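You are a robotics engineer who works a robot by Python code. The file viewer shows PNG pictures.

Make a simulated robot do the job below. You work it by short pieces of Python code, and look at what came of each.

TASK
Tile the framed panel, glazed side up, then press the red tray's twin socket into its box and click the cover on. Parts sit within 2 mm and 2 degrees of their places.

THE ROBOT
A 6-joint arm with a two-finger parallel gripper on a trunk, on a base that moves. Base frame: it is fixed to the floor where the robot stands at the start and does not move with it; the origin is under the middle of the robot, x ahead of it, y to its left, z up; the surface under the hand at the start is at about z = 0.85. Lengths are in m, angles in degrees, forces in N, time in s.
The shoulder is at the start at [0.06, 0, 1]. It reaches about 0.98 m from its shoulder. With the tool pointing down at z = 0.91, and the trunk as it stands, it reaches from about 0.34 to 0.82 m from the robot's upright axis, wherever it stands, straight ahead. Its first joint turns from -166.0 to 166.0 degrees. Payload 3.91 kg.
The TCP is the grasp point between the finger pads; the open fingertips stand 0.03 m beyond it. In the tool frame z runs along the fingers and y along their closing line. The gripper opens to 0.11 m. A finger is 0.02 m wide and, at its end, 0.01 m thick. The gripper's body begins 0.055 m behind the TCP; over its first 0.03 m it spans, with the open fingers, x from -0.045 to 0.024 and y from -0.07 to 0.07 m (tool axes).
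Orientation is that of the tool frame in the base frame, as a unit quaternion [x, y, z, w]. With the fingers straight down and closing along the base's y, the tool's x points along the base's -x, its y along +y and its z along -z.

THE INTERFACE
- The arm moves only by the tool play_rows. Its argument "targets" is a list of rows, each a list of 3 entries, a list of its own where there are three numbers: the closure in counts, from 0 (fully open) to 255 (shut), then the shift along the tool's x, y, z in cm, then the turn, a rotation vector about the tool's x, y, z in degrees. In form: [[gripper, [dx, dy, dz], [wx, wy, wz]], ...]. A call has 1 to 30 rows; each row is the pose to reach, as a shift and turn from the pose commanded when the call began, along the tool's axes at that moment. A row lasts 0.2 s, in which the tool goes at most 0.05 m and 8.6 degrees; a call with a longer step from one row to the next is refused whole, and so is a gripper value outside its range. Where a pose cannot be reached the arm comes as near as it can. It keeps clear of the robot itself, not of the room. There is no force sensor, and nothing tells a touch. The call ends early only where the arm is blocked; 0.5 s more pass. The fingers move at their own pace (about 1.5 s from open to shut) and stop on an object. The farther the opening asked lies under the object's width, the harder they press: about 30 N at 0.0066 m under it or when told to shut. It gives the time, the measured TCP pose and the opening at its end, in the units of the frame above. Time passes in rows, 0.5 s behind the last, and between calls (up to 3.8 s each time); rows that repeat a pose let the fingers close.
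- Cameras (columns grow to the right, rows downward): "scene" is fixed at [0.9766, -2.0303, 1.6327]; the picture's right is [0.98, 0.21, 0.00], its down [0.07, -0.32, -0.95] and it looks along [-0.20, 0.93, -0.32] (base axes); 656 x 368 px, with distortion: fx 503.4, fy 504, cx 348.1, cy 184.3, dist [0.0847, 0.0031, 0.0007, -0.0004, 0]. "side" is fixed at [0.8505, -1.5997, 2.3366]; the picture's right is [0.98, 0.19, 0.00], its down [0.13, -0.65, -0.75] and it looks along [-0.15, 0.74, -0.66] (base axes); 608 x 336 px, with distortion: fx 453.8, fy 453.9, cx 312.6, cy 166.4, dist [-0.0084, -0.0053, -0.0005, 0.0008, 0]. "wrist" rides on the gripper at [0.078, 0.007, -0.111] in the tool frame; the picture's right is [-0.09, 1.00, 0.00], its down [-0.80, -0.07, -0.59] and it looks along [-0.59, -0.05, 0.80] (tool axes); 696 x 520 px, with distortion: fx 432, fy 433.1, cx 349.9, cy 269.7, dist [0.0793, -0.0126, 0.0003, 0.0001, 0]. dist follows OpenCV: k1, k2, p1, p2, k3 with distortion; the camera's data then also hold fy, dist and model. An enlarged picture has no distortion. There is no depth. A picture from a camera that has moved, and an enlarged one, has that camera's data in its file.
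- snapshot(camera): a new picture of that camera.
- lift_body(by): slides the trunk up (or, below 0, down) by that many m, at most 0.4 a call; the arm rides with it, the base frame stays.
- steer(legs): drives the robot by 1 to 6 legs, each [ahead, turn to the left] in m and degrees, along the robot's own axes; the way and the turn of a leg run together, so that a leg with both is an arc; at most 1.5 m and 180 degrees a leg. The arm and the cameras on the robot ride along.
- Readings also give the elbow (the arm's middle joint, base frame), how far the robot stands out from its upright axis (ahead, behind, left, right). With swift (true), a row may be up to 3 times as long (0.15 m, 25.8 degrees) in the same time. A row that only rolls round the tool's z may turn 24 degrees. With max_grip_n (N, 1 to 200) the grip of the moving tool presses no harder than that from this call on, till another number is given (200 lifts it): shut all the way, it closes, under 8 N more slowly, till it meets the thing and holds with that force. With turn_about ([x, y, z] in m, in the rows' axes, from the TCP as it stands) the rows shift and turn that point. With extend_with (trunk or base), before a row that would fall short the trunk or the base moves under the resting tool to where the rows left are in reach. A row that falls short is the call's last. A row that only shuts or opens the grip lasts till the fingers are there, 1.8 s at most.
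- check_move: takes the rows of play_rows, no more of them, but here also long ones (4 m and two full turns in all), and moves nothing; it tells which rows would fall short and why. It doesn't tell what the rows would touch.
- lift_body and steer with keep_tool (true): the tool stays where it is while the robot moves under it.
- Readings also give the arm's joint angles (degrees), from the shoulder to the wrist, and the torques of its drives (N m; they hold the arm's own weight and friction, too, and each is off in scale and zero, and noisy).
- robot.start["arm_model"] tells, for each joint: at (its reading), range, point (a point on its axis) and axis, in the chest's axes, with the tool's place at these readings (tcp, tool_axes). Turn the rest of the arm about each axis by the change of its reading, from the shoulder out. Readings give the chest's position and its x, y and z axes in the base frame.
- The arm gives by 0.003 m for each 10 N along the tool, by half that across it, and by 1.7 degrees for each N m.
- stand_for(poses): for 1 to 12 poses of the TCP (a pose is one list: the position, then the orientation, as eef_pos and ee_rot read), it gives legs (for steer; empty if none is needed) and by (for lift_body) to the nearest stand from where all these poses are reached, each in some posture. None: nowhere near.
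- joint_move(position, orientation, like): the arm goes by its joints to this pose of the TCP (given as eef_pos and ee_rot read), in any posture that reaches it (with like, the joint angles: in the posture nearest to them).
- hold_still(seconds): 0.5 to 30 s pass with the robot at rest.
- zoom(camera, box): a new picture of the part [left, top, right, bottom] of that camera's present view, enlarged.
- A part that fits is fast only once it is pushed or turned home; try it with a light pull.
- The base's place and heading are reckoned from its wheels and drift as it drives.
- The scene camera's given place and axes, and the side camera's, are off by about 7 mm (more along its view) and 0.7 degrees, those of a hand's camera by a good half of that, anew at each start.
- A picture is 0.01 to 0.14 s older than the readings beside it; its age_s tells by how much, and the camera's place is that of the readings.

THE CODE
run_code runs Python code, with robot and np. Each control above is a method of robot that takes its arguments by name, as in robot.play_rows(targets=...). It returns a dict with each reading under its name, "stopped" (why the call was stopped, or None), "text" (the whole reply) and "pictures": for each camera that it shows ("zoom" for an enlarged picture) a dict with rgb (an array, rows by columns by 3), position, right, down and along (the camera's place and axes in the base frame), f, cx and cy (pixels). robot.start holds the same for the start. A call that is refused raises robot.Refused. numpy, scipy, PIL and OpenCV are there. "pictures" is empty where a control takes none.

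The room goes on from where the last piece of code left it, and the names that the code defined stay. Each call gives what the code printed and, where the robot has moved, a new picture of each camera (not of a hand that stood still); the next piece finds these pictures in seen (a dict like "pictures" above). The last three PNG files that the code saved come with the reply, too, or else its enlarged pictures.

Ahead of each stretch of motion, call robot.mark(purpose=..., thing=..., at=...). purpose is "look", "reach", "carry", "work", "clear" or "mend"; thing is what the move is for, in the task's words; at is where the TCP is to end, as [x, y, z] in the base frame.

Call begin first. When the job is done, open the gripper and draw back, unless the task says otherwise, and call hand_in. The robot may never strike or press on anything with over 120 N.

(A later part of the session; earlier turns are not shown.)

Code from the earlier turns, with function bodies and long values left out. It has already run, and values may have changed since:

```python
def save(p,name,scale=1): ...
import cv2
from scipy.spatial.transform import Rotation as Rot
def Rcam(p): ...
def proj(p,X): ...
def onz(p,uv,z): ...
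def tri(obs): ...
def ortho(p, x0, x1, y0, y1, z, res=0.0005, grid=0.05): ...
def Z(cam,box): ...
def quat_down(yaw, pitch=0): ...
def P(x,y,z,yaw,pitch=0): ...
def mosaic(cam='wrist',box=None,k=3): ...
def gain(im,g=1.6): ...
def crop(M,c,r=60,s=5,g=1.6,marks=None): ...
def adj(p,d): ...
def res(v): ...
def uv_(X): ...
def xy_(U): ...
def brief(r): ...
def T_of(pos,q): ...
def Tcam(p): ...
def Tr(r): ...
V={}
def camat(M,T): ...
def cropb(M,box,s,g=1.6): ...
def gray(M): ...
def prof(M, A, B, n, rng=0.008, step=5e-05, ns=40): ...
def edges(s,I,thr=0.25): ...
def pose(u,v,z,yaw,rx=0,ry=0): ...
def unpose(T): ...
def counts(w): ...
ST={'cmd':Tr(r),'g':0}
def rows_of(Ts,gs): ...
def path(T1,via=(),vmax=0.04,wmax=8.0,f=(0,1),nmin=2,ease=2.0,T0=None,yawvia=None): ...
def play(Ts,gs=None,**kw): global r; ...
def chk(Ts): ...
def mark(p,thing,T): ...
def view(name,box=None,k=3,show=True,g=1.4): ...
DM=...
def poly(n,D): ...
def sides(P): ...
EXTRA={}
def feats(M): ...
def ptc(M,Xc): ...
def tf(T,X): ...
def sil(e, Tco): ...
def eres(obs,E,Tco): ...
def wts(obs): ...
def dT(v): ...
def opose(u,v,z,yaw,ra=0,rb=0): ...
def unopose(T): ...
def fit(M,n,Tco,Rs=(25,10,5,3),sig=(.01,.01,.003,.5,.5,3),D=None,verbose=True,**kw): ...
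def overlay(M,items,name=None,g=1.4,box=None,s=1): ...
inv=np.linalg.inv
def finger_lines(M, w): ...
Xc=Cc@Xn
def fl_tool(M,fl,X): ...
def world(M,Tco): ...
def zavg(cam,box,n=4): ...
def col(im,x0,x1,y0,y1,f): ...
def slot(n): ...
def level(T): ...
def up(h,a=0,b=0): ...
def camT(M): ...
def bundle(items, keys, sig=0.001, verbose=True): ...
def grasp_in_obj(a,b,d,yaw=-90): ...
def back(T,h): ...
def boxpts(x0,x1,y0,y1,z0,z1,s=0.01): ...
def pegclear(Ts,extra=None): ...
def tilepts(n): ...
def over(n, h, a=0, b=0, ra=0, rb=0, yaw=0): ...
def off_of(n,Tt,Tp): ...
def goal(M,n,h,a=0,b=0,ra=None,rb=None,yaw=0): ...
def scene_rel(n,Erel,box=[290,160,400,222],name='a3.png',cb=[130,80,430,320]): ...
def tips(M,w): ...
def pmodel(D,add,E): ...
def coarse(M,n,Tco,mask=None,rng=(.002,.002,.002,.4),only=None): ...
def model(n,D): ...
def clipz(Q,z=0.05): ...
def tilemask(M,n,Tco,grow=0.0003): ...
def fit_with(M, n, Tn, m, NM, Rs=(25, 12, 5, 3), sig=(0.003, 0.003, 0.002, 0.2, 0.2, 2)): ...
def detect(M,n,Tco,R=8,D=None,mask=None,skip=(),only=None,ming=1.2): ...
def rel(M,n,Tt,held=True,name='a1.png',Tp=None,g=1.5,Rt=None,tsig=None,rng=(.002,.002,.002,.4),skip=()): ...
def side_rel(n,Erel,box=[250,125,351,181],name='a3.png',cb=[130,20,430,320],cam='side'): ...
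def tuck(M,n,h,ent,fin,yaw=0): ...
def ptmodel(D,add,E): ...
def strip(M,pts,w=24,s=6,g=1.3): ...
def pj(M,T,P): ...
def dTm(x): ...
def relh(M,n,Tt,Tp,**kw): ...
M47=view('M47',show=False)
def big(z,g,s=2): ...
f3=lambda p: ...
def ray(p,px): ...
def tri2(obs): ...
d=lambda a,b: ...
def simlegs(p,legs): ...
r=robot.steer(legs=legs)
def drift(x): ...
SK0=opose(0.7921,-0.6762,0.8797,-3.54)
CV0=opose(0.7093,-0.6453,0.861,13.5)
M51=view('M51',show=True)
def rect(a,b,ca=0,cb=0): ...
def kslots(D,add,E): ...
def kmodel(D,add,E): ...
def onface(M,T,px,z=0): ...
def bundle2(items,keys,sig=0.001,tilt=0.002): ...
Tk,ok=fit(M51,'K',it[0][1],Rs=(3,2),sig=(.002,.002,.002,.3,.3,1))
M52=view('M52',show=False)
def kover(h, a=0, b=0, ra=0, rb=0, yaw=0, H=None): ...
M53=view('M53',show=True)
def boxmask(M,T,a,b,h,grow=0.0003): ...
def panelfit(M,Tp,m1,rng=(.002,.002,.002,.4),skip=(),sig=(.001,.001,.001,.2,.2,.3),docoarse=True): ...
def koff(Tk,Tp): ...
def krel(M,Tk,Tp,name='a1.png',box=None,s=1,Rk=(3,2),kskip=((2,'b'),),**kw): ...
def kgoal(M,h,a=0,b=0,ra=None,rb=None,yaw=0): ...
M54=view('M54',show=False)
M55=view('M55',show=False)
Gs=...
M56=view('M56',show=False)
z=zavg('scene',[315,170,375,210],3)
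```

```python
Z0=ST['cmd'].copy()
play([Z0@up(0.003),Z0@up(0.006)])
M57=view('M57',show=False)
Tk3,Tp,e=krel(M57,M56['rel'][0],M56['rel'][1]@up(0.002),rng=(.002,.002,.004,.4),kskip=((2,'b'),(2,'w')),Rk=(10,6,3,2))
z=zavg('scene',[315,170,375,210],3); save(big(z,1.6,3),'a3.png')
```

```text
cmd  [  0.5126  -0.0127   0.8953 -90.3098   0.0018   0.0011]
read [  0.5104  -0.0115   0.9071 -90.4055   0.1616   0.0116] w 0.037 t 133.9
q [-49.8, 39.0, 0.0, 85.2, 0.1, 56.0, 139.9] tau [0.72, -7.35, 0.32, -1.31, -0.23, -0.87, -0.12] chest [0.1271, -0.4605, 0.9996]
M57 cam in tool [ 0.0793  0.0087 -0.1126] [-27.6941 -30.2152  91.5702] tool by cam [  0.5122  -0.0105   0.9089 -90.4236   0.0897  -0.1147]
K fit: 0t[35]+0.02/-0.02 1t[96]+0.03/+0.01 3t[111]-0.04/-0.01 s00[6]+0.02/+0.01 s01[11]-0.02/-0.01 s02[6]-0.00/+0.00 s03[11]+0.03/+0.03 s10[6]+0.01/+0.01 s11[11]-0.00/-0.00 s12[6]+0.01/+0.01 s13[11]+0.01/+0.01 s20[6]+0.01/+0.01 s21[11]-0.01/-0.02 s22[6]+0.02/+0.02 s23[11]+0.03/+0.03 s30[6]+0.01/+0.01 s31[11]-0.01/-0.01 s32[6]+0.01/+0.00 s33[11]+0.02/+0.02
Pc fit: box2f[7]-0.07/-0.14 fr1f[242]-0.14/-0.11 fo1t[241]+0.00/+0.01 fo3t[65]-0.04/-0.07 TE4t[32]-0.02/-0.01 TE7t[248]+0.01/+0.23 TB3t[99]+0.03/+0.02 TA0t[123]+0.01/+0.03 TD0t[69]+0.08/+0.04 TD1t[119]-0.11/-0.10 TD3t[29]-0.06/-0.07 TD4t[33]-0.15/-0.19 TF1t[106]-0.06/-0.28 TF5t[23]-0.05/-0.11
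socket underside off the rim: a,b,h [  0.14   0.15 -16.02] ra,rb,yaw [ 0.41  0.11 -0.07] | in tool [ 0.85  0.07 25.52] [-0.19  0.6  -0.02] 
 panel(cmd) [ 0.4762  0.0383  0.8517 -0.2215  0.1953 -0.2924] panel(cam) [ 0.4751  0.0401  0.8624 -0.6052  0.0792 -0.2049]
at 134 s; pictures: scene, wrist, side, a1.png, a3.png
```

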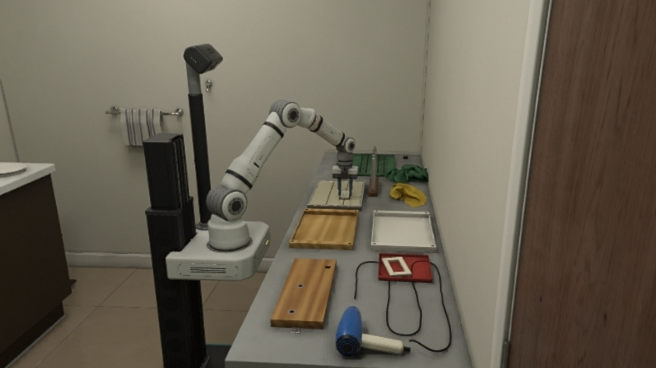

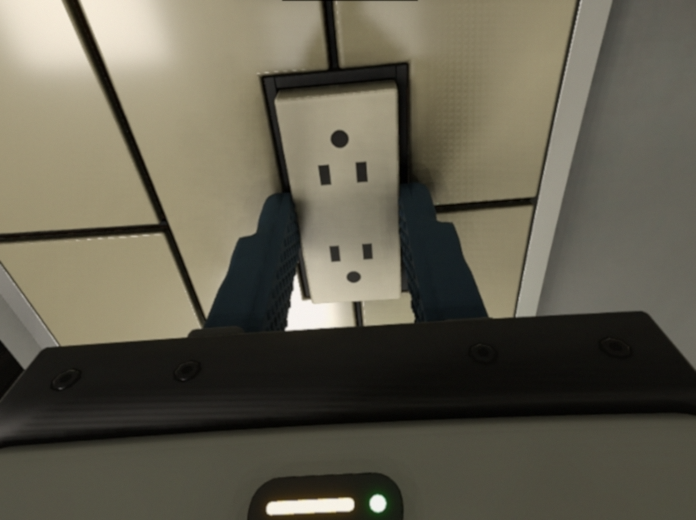

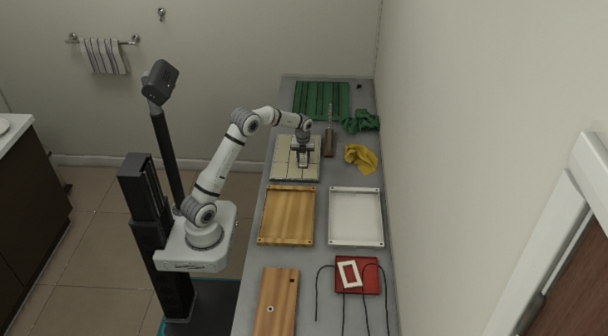

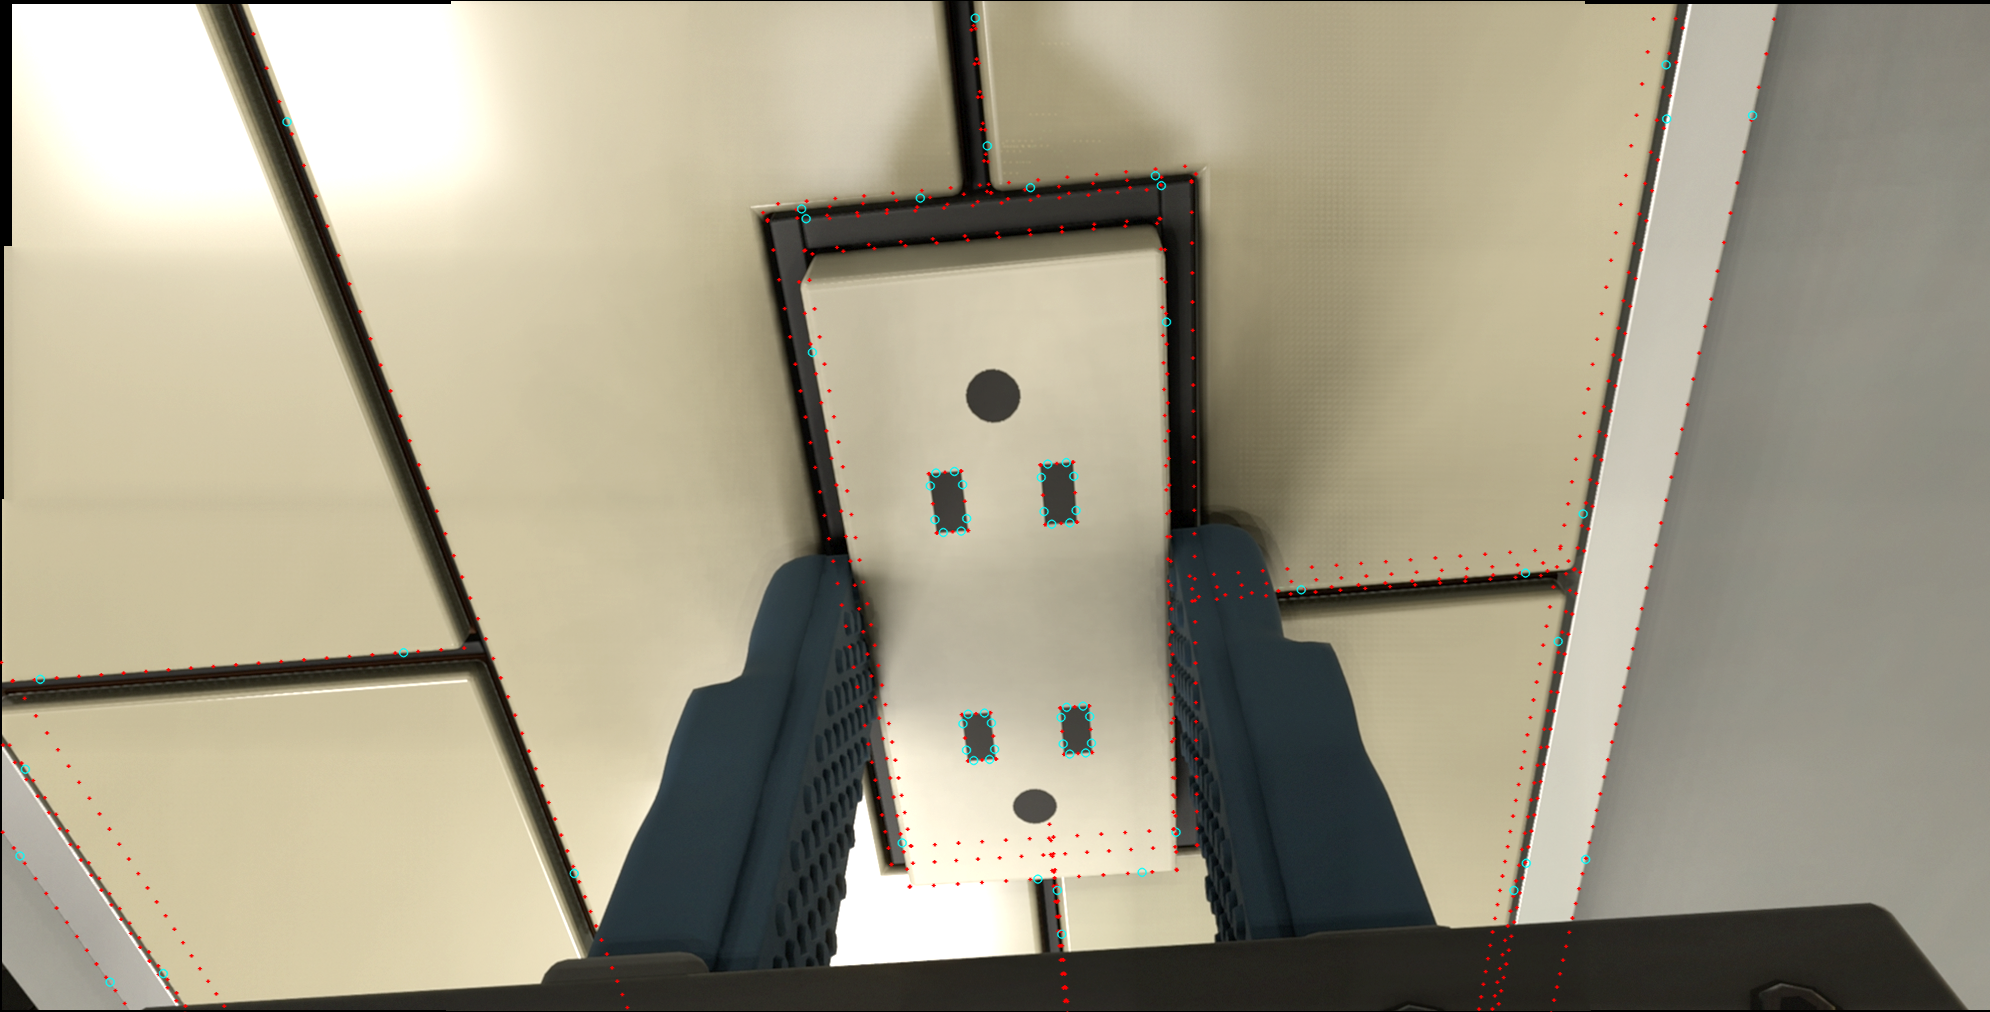

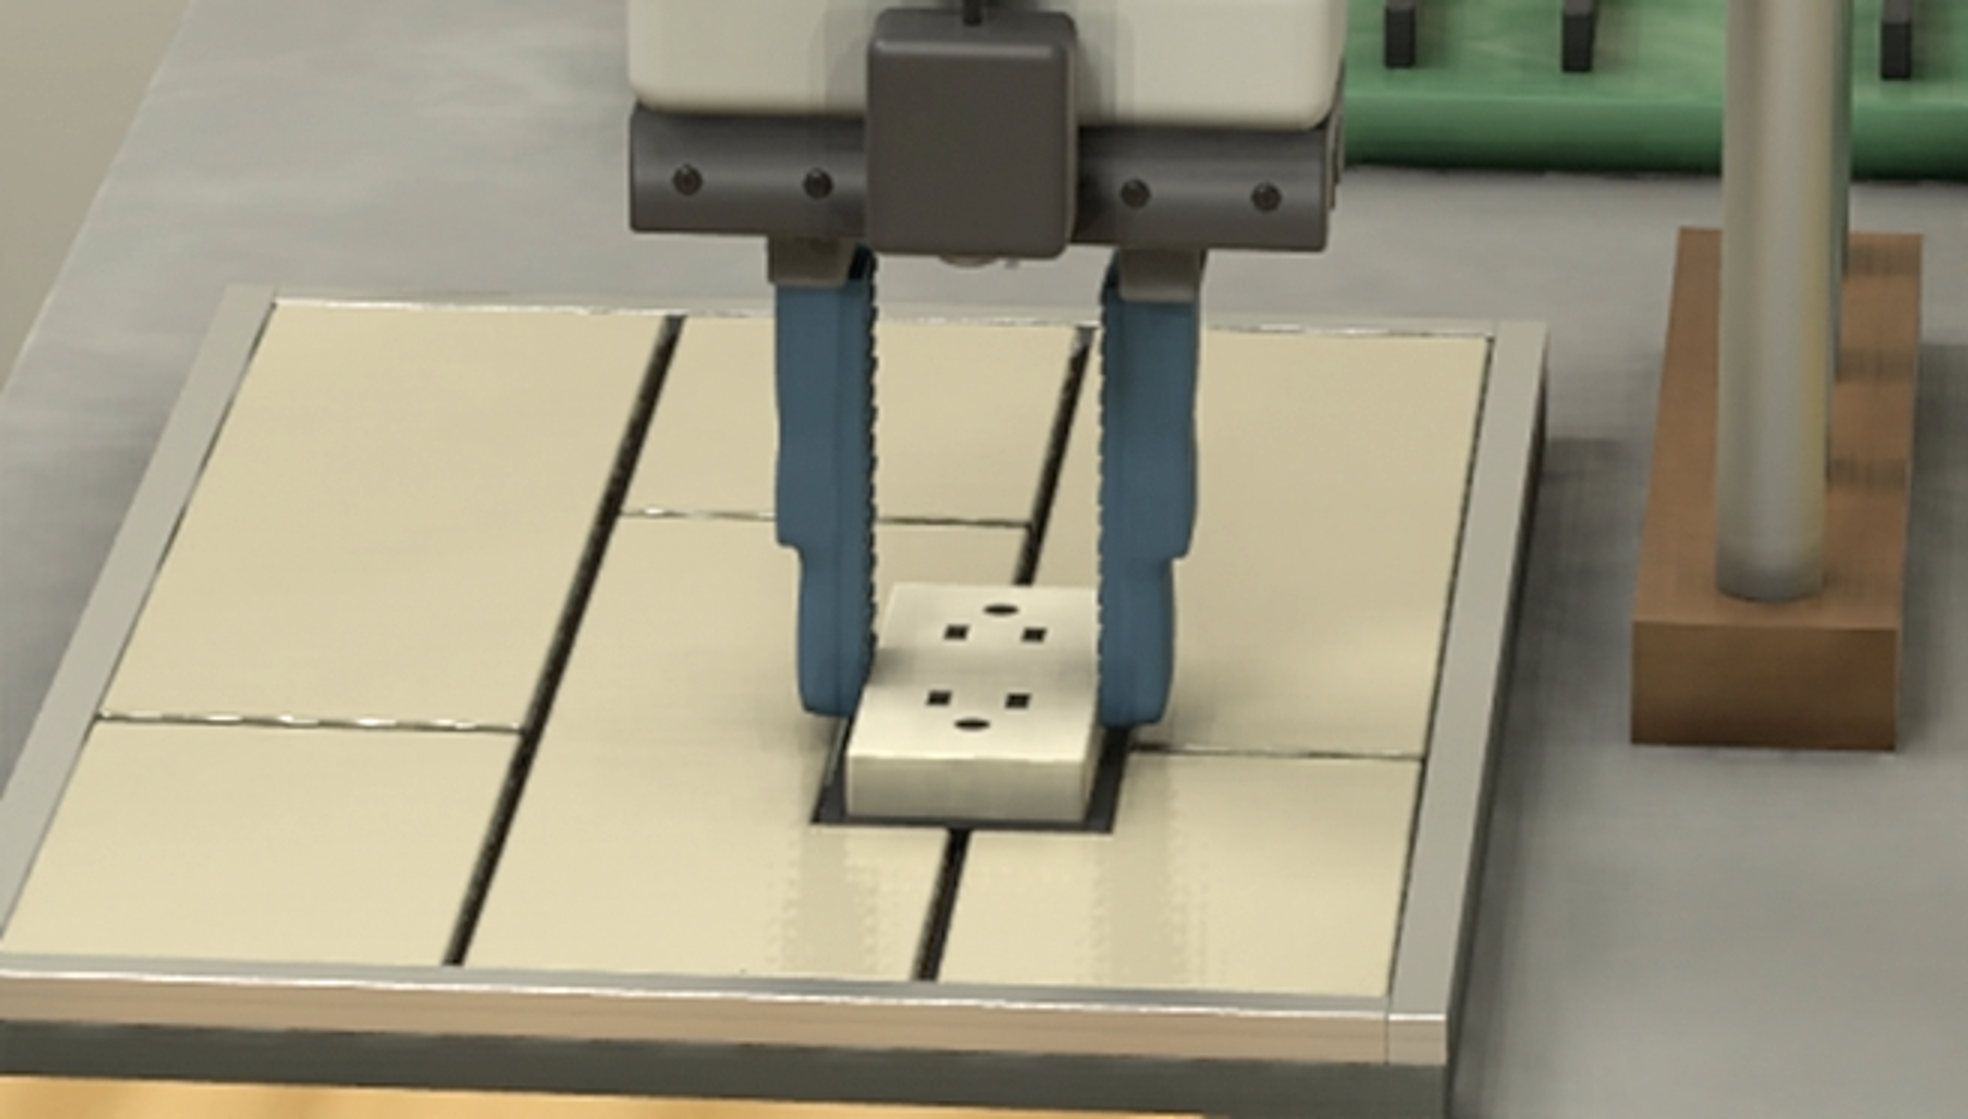

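```python
Tp47=M47['rel'][1]
im=np.ascontiguousarray(cv2.resize(gain(M47['rgb'][330:500,470:910],4.0),None,fx=4,fy=4,interpolation=cv2.INTER_CUBIC))
for zz,col in ((7.5,(255,0,0)),(0,(0,255,0)),(-5,(0,128,255)),(-8.5,(255,255,0)),(-12,(255,0,255))):
    X=np.array([[a,-0.0925,zz/1000] for a in np.linspace(0.017,0.056,9)]+[[0.017,b,zz/1000] for b in np.linspace(-0.0925,-0.07,6)])
    for p in ptc(M47,tf(Tp47,X)): cv2.circle(im,tuple(int(round(v)) for v in (p-[470,330]+.5)*4-.5),3,col,-1)
save(im,'a1.png')
print([k for k in V.keys()])
```

```text
['v0', 'v1', 'v2', 'v3', 'v4', 'v5', 'v6', 'v7', 'v8', 'v9', 'v10', 'v11', 'v12', 'v13', 'v14', 'v15', 'v16', 'v17', 'v18', 'v19', 'v20', 'v21', 'v22', 'v23', 'v24', 'v25', 'v26', 'v27', 'v28', 'v29', 'v30', 'v31', 'v32', 'v33', 'v34', 'M35', 'M36', 'M37', 'M38', 'M39', 'M40', 'M41', 'M42', 'M43', 'M44', 'M45', 'M46', 'M47', 'M50', 'M51', 'M52', 'M53', 'M54', 'M55', 'M56', 'M57']
at 134 s; pictures: a1.png
```

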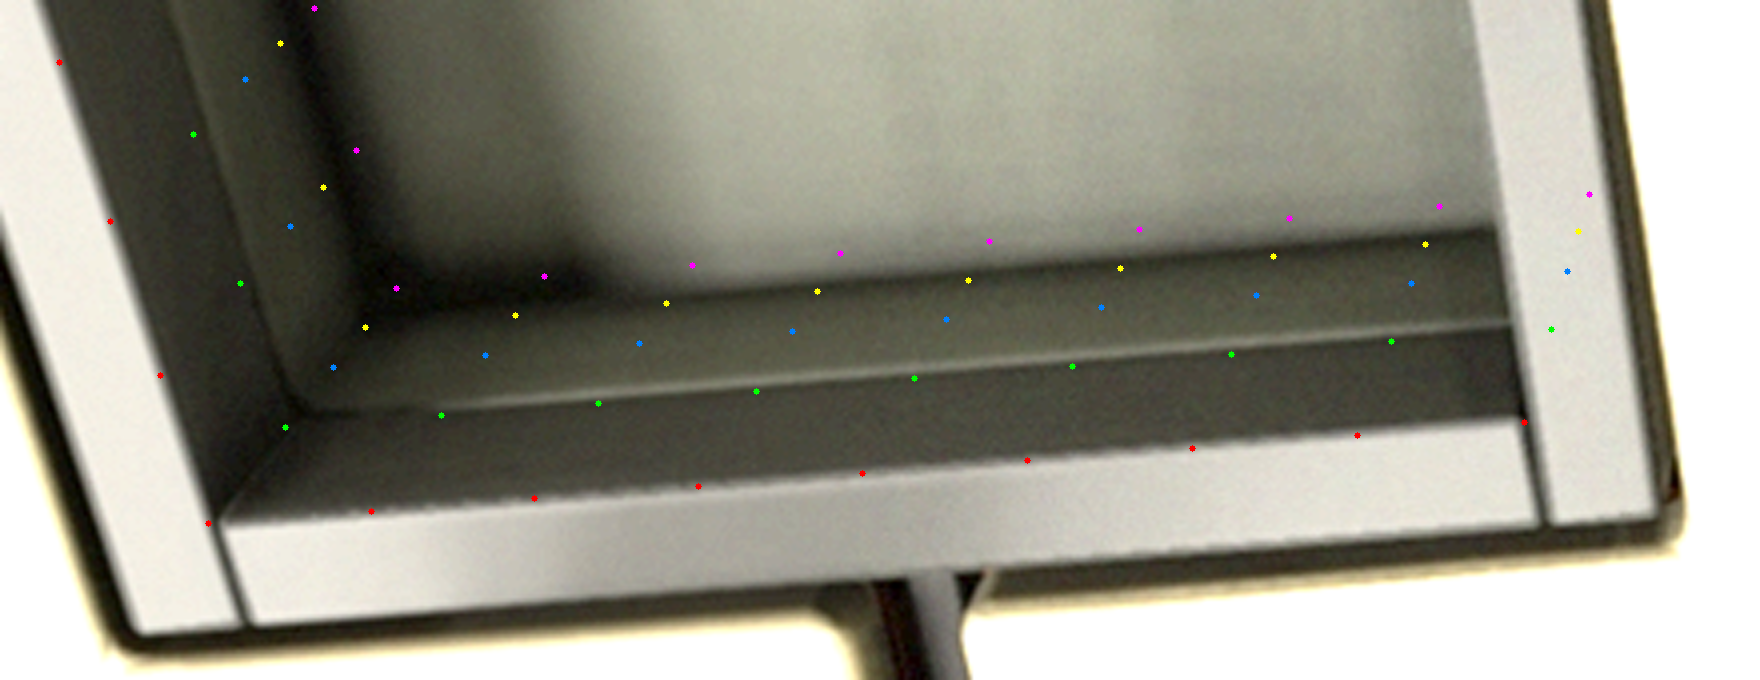

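```python
play([Z0@up(0.009),Z0@up(0.010)])
print(r['text'])
mark('work','check the twin socket with a light pull',Z0@up(-0.0095))
play([Z0@up(0.002),Z0@up(-0.005),Z0@up(-0.0085),Z0@up(-0.0095)])
M58=view('M58',show=False)
Tk3,Tp,e=krel(M58,M57['rel'][0],M57['rel'][1]@up(-0.001),rng=(.002,.002,.004,.4),kskip=((2,'b'),(2,'w')),Rk=(10,6,3,2))
z=zavg('scene',[315,170,375,210],3); save(big(z,1.6,3),'a3.png')
```

```text
cmd  [  0.5126  -0.0127   0.8913 -90.3098   0.0018   0.0011]
read [  0.5108  -0.0117   0.9069 -90.4055  -0.1847   0.3116] w 0.0372 t 134.6
q [-49.8, 39.0, 0.0, 85.5, 0.1, 55.4, 139.9] tau [-0.88, -3.81, -0.08, 1.8, -0.1, -0.7, -0.08] chest [0.1271, -0.4605, 1.0008]
t: 134.6
eef_pos: [0.5068, 0.0648, 0.9069]
ee_rot: [0.655, 0.756, 0.003, -0.001]
grip_width: 0.0372
joint angles: [-49.8, 39.0, 0.0, 85.5, 0.1, 55.4, 139.9]
joint torques: [-0.88, -3.81, -0.08, 1.8, -0.1, -0.7, -0.08]
elbow: [0.3338, -0.2105, 1.2885]
joints allow a turn about the tool's z of: [30.0, -310.0]
trunk travel left (down, up): [-0.425, 0.185]
robot x, y, heading: [0.1266, -0.4614, 8.5]
stands out: [0.508, 0.26, 0.566, 0.263]
chest position: [0.1271, -0.4605, 1.0008]
chest axes: [[0.9895, 0.1445, 0.0018], [-0.1445, 0.9895, 0.0018], [-0.0015, -0.002, 1.0]]
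cmd  [  0.5126  -0.0127   0.9108 -90.3098   0.0018   0.0011]
read [  0.5109  -0.0116   0.9069 -90.4055  -0.1732   0.15  ] w 0.0369 t 135.5
q [-49.8, 38.4, 0.0, 86.1, 0.1, 55.3, 139.9] tau [0.89, -23.59, 0.16, -8.72, -0.59, 0.53, -0.09] chest [0.1287, -0.4591, 0.9993]
M58 cam in tool [ 0.0782  0.0079 -0.1128] [-27.506  -30.2321  91.4207] tool by cam [  0.5118  -0.0114   0.9087 -90.3077  -0.0768   0.1262]
K fit: 0t[43]-0.24/+0.06 1t[97]+0.05/-0.02 3t[117]-0.02/+0.03 s00[6]+0.12/+0.10 s01[11]-0.01/-0.00 s02[6]-0.07/-0.08 s03[11]+0.02/+0.02 s10[6]+0.03/+0.02 s11[11]+0.02/+0.03 s12[6]+0.01/+0.00 s13[11]-0.01/-0.01 s20[6]-0.04/-0.05 s21[11]-0.00/-0.00 s22[6]+0.07/+0.06 s23[11]+0.02/+0.02 s30[6]+0.03/+0.02 s31[11]-0.00/+0.00 s32[6]+0.01/+0.00 s33[11]+0.01/+0.02
Pc fit: box2f[7]+0.06/-0.15 fr1f[238]-0.14/-0.11 fr3f[26]-0.04/-0.04 fo1t[239]-0.00/+0.00 fo3t[59]-0.06/-0.08 TE4t[32]-0.02/-0.00 TE7t[249]-0.00/+0.22 TB3t[92]+0.02/+0.01 TA0t[121]+0.02/+0.03 TD0t[69]+0.09/+0.05 TD1t[119]-0.11/-0.10 TD3t[29]-0.07/-0.07 TD4t[33]-0.15/-0.19 TF1t[104]-0.06/-0.28 TF5t[22]-0.06/-0.11
socket underside off the rim: a,b,h [  0.39   0.23 -16.06] ra,rb,yaw [ 0.58 -0.38 -0.09] | in tool [ 0.79  0.07 24.7 ] [-0.47  0.47 -0.  ] 
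 panel(cmd) [ 0.4762  0.0382  0.868  -0.2156 -0.1101 -0.0927] panel(cam) [ 0.4746  0.0391  0.8631 -0.4837  0.0153 -0.171 ]
at 136 s; pictures: scene, wrist, side, a1.png, a3.png
```

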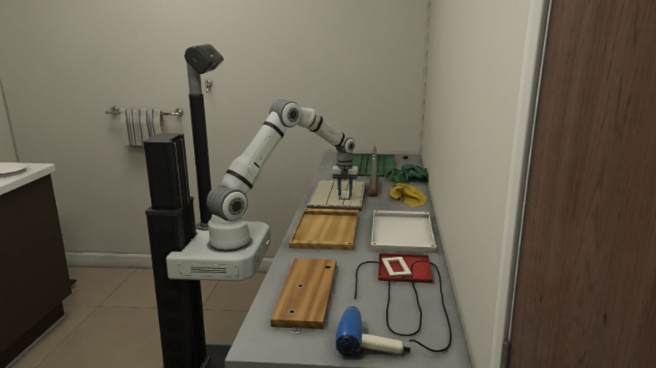

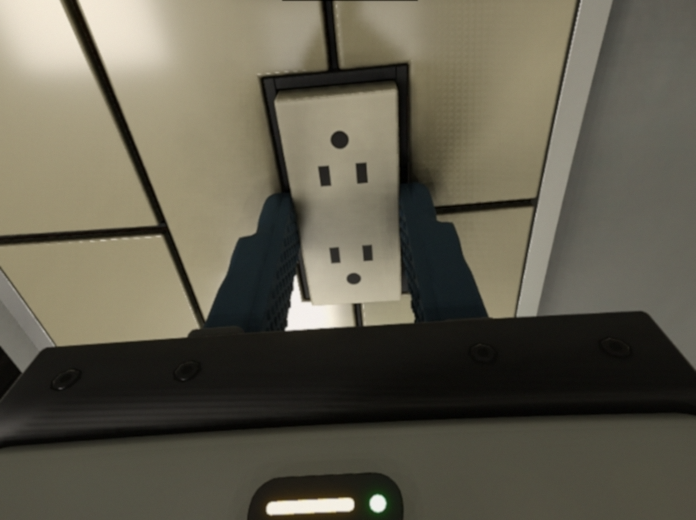

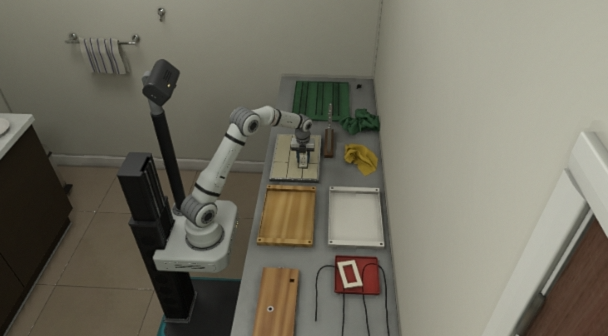

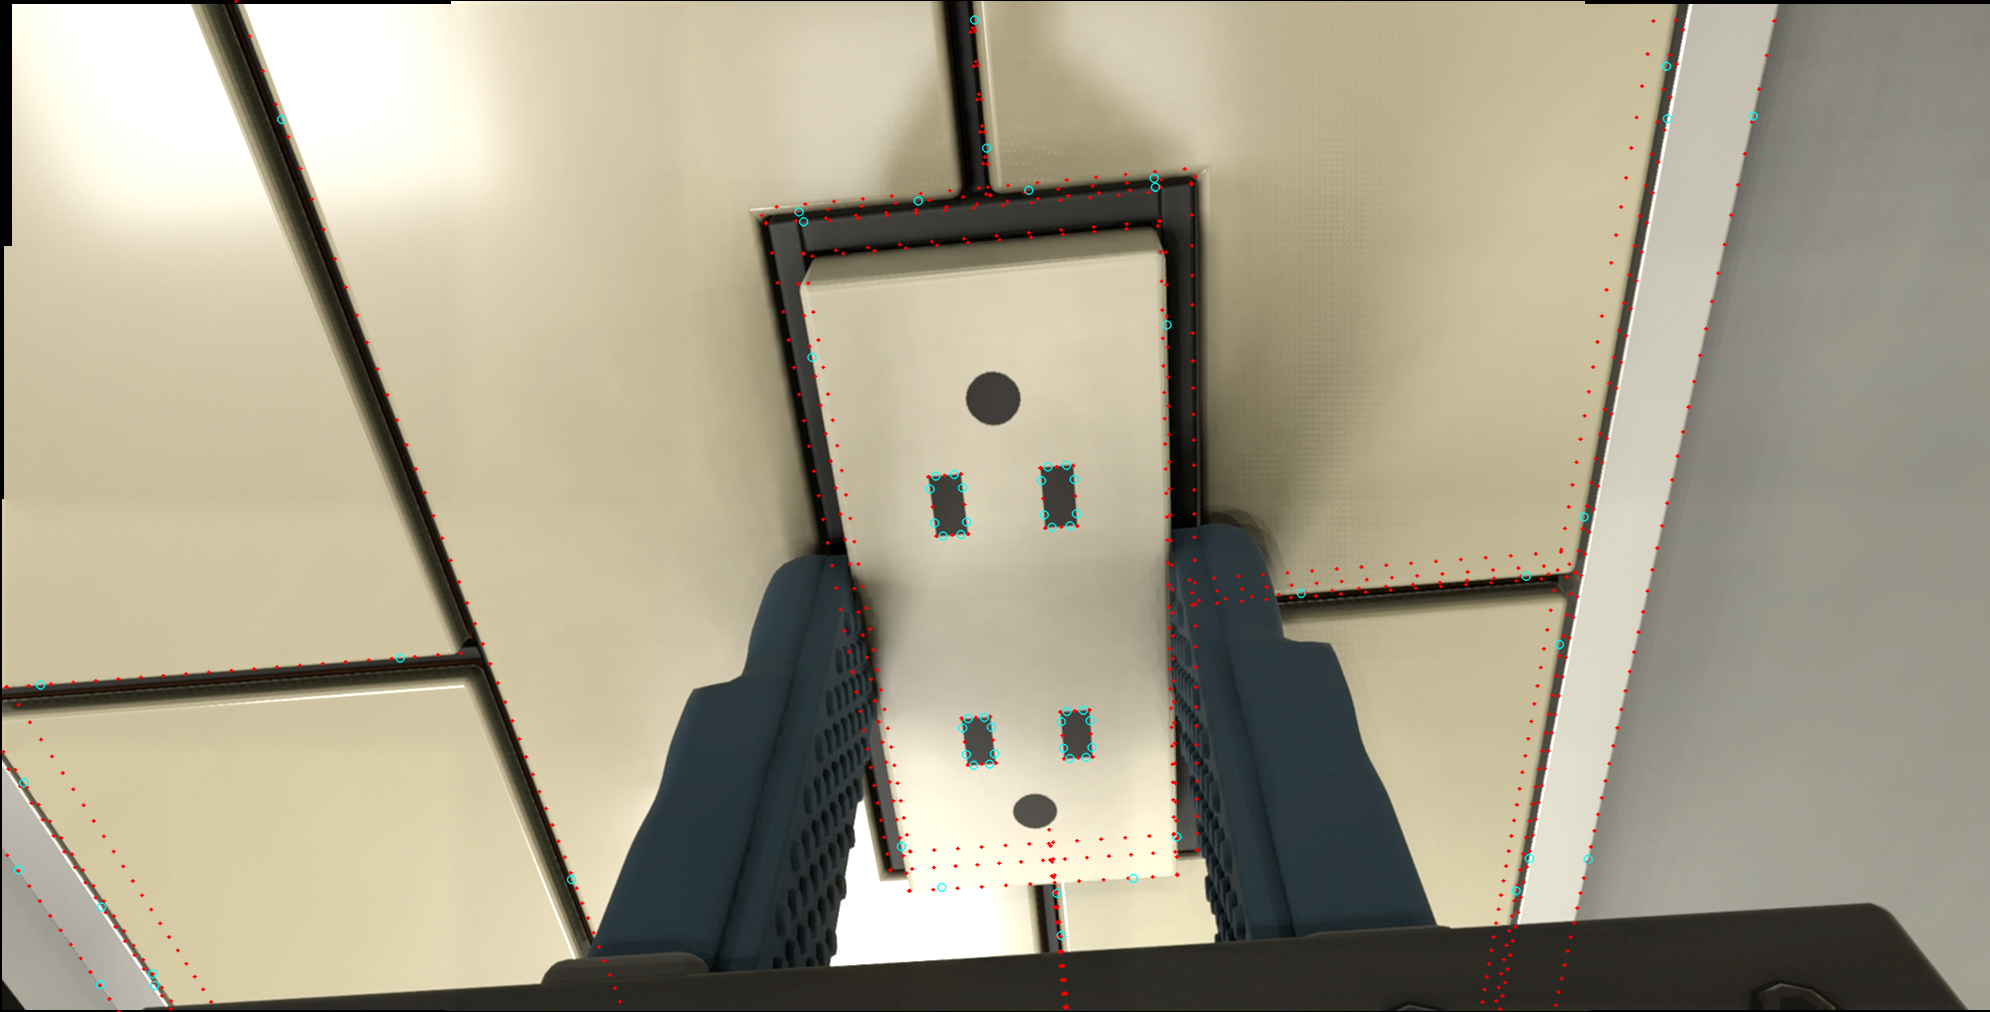

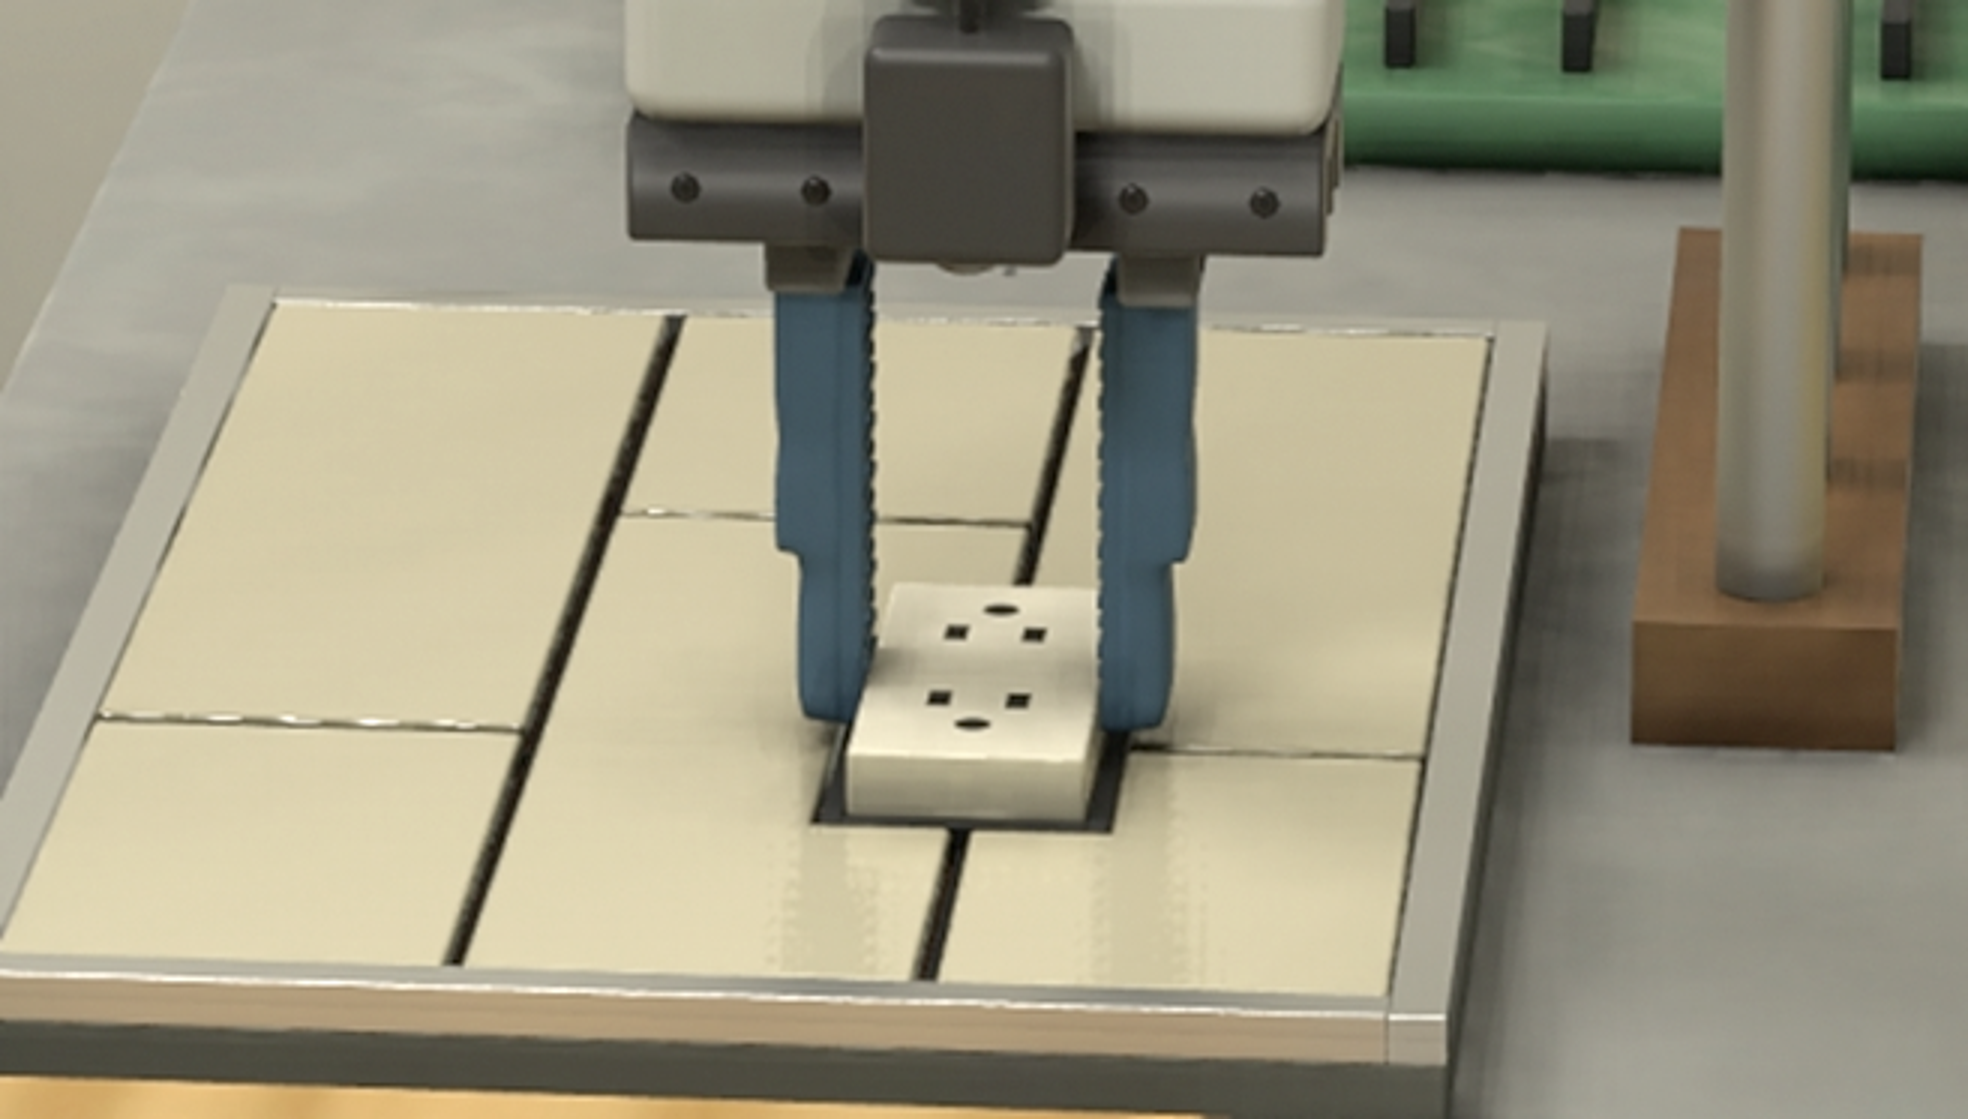

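```python
KIN=inv(M57['rel'][1])@M57['rel'][0]; print('socket in panel',(KIN[:3,3]*1000).round(2),Rot.from_matrix(KIN[:3,:3]).as_rotvec(degrees=True))
DM.update(cW=0.070,cL=0.120,cH=0.007,cw=0.039,cl=0.085,crho=0.0007)
def cmodel(D,add,E):
    for i,(a,b,nn) in enumerate(sides(rect(D['cW']/2,D['cL']/2))):
        add((i,'t'),a,b,nn,0,D['crho'],-1,'g',-1); E[(i,'b')]=(np.r_[a-nn*D['crho'],-D['cH']+D['crho']],np.r_[b-nn*D['crho'],-D['cH']+D['crho']],np.r_[nn,0],D['crho'],1,'g',-1)
    for i,(a,b,nn) in enumerate(sides(rect(D['cw']/2,D['cl']/2))):
        add(('w',i,'t'),a,b,-nn,0,D['crho'],-1,'g',-1); E[('w',i,'b')]=(np.r_[a+nn*D['crho'],-D['cH']+D['crho']],np.r_[b+nn*D['crho'],-D['cH']+D['crho']],np.r_[-nn,0],D['crho'],1,'g',-1)
    return E
EXTRA['CV']=cmodel
CVa=world(M51,Tk)@up(-0.0007)@inv(SK0)@CV0; p=unopose(CVa); CVa=opose(p[0],p[1],0.8612,p[3]); print(unopose(CVa))
its=[]
for M,nm in ((M51,'a1.png'),(M52,'a2.png')):
    Tc,oc=fit(M,'CV',inv(camT(M))@CVa,Rs=(14,8,4,2.5),sig=(.002,.002,.001,.2,.2,1))
    print(unopose(world(M,Tc))); overlay(M,[('CV',Tc,oc)],nm,box=[0,0,900,900],s=1.5,g=1.2); its.append(['CV',Tc,oc])
```

```text
socket in panel [ 36.69 -50.04  18.05] [ 0.4079  0.107  -0.0738]
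[ 0.7297 -0.6579  0.8612 13.0543 -0.      0.    ]
CV fit: 0t[44]+0.03/+0.08 1b[142]+0.17/+0.03 3t[152]+0.29/+0.03 w0b[65]+0.16/+0.10 w1t[124]+0.17/+0.29 w2b[61]+0.02/+0.02 w3b[113]+0.15/+0.31
[ 0.7296 -0.6577  0.8609 13.2004 -0.1517  0.0007]
CV fit: 0t[87]+0.03/+0.09 1b[153]+0.18/+0.03 3t[150]+0.28/+0.04 w0b[65]+0.16/+0.12 w1t[134]+0.15/+0.29 w2b[47]+0.02/+0.03 w3b[110]+0.16/+0.31
[ 0.7301 -0.6571  0.8609 13.2052 -0.103  -0.052 ]
at 136 s; pictures: a1.png, a2.png
```

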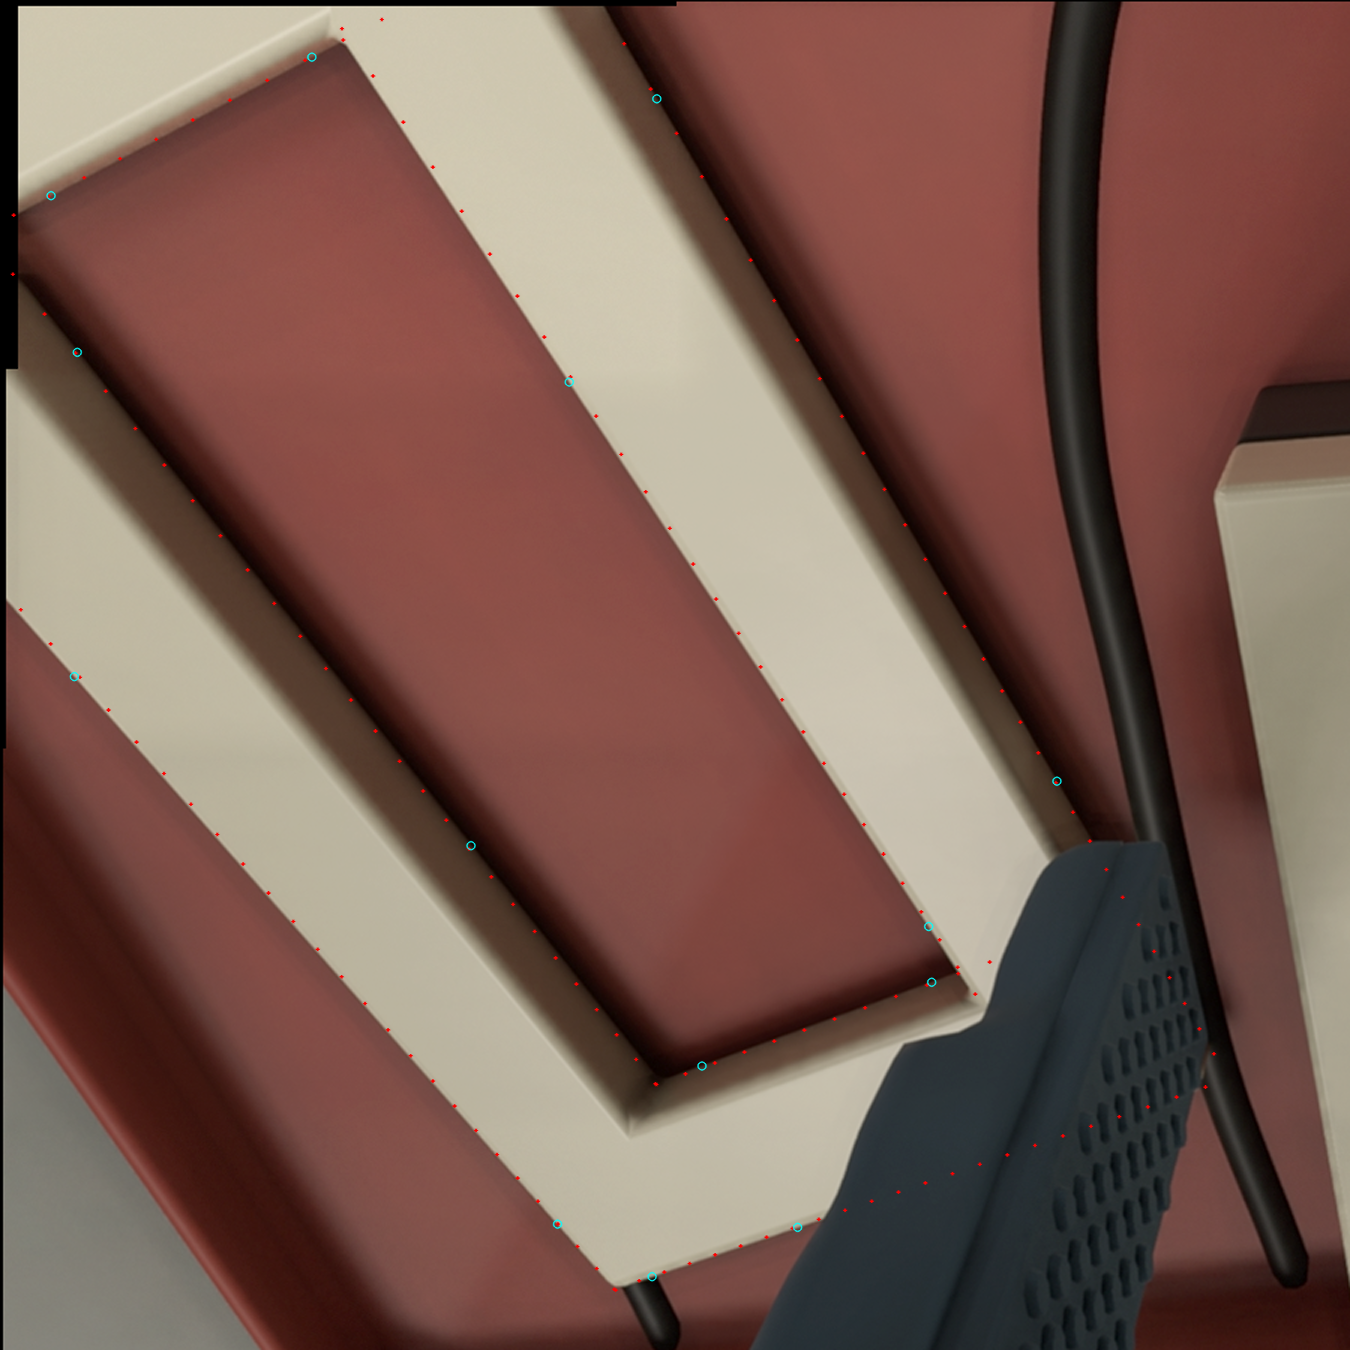

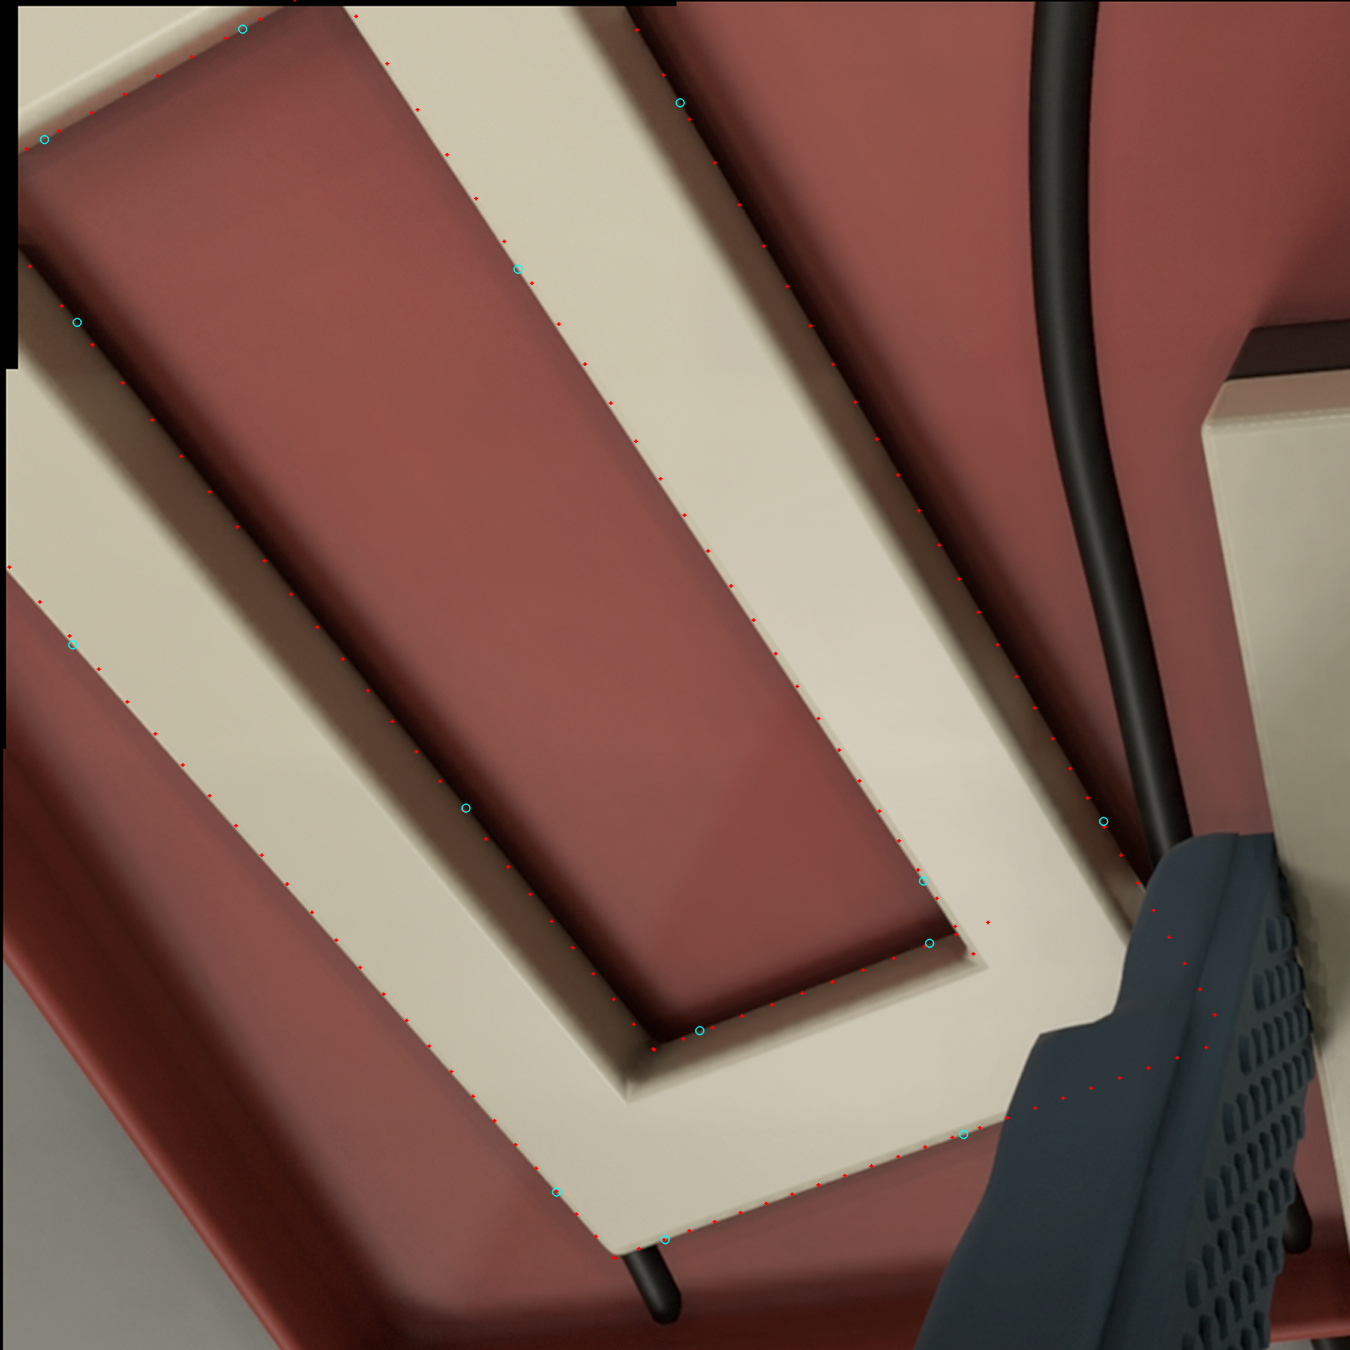

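```python
CVW=opose(0.7298,-0.6574,0.861,13.2)
GC=CVW@grasp_in_obj(0,0,0.0035); p=unpose(GC); print(p)
mark('clear','twin socket',ST['cmd']@up(-0.03))
play([ST['cmd'].copy()],counts(0.048))
p0=unpose(ST['cmd'])
Ts=path(GC,via=[(p0[0],p0[1],0.932),(p0[0]+0.01,p0[1]-0.04,0.955),(0.62,-0.35,0.96),(p[0]-0.012,p[1]+0.035,0.945),(p[0],p[1],0.93),(p[0],p[1],0.91)],f=(0.1,0.8))
print(pegclear(Ts))
for T in Ts: print(unpose(T).round(3))
chk(Ts)
mark('reach','cover',GC)
play(Ts,counts(0.080))
M60=view('M60',show=False)
Tc,oc=fit(M60,'CV',inv(camT(M60))@CVW,Rs=(20,10,4,2.5),sig=(.003,.003,.002,.3,.3,1))
overlay(M60,[('CV',Tc,oc)],'a1.png',g=1.3)
print(unopose(world(M60,Tc)), 'in tool',((Xc@Tc)[:3,3]*1000).round(2), Rot.from_matrix((Xc@Tc@grasp_in_obj(0,0,0))[:3,:3]).as_rotvec(degrees=True))
z=zavg('scene',[315,170,375,210],3); save(big(z,1.6,3),'a3.png')
```

```text
[  0.7298  -0.6574   0.8875 -76.8      0.       0.    ]
cmd  [  0.5126  -0.0127   0.9108 -90.3098   0.0018   0.0011]
read [  0.5117  -0.0117   0.9114 -90.4055  -0.1732   0.15  ] w 0.048 t 136.4
q [-49.8, 38.1, 0.0, 85.8, 0.1, 55.9, 139.9] tau [-0.46, -18.25, 0.14, -6.79, -0.04, -0.02, -0.08] chest [0.1267, -0.4582, 1.0001]
[ 79.  77.  76.  91. 116. 147. 181. 216. 251. 288. 324. 362. 399. 436. 474. 512. 550. 588. 622. 624. 624.]
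[  0.513  -0.014   0.921 -90.31    0.002   0.001]
[  0.517  -0.031   0.943 -90.31    0.002   0.001]
[  0.528  -0.068   0.951 -90.258   0.002   0.001]
[  0.54   -0.105   0.954 -89.62    0.002   0.001]
[  0.552  -0.142   0.956 -88.791   0.002   0.001]
[  0.564  -0.179   0.957 -87.805   0.001   0.001]
[  0.576  -0.217   0.958 -86.697   0.001   0.001]
[  0.589  -0.254   0.958 -85.502   0.001   0.001]
[  0.601  -0.291   0.958 -84.252   0.001   0.001]
[  0.614  -0.328   0.958 -82.984   0.001   0.   ]
[  0.626  -0.365   0.957 -81.731   0.001   0.   ]
[  0.639  -0.402   0.956 -80.529   0.      0.   ]
[  0.652  -0.439   0.955 -79.41    0.      0.   ]
[  0.665  -0.476   0.953 -78.411   0.      0.   ]
[  0.678  -0.512   0.951 -77.565   0.      0.   ]
[  0.691  -0.549   0.949 -76.906   0.      0.   ]
[  0.705  -0.586   0.946 -76.8     0.      0.   ]
[  0.718  -0.623   0.941 -76.8     0.      0.   ]
[  0.729  -0.656   0.926 -76.8     0.      0.   ]
[  0.73   -0.657   0.897 -76.8     0.      0.   ]
[  0.73   -0.657   0.888 -76.8     0.      0.   ]
21 every row is in reach
cmd  [  0.7298  -0.6574   0.8875 -76.8      0.       0.    ]
read [  0.7293  -0.6566   0.8847 -76.8322  -0.0949   0.0643] w 0.0801 t 141.2
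q [16.5, 44.4, 0.0, 78.4, 0.1, 57.2, 60.0] tau [-0.53, -20.25, 0.19, -6.45, -0.04, -0.08, -0.02] chest [0.1268, -0.4583, 1.0]
M60 cam in tool [ 0.078   0.0083 -0.1137] [-27.4935 -30.1932  91.5186] tool by cam [  0.7305  -0.6563   0.8874 -76.8145  -0.044    0.0785]
CV fit: 1t[219]+0.11/-0.00 2b[128]+0.00/+0.00 3t[219]+0.02/+0.15 w0b[66]+0.05/+0.02 w1b[158]-0.00/+0.04 w2t[66]+0.04/+0.02 w3b[158]+0.07/+0.01
[ 0.7295 -0.6561  0.8639 13.459   0.2869 -0.0211] in tool [ 1.32 -0.02 23.59] [-0.0204  0.2869 -0.259 ]
at 141 s; pictures: scene, wrist, side, a1.png, a3.png
```

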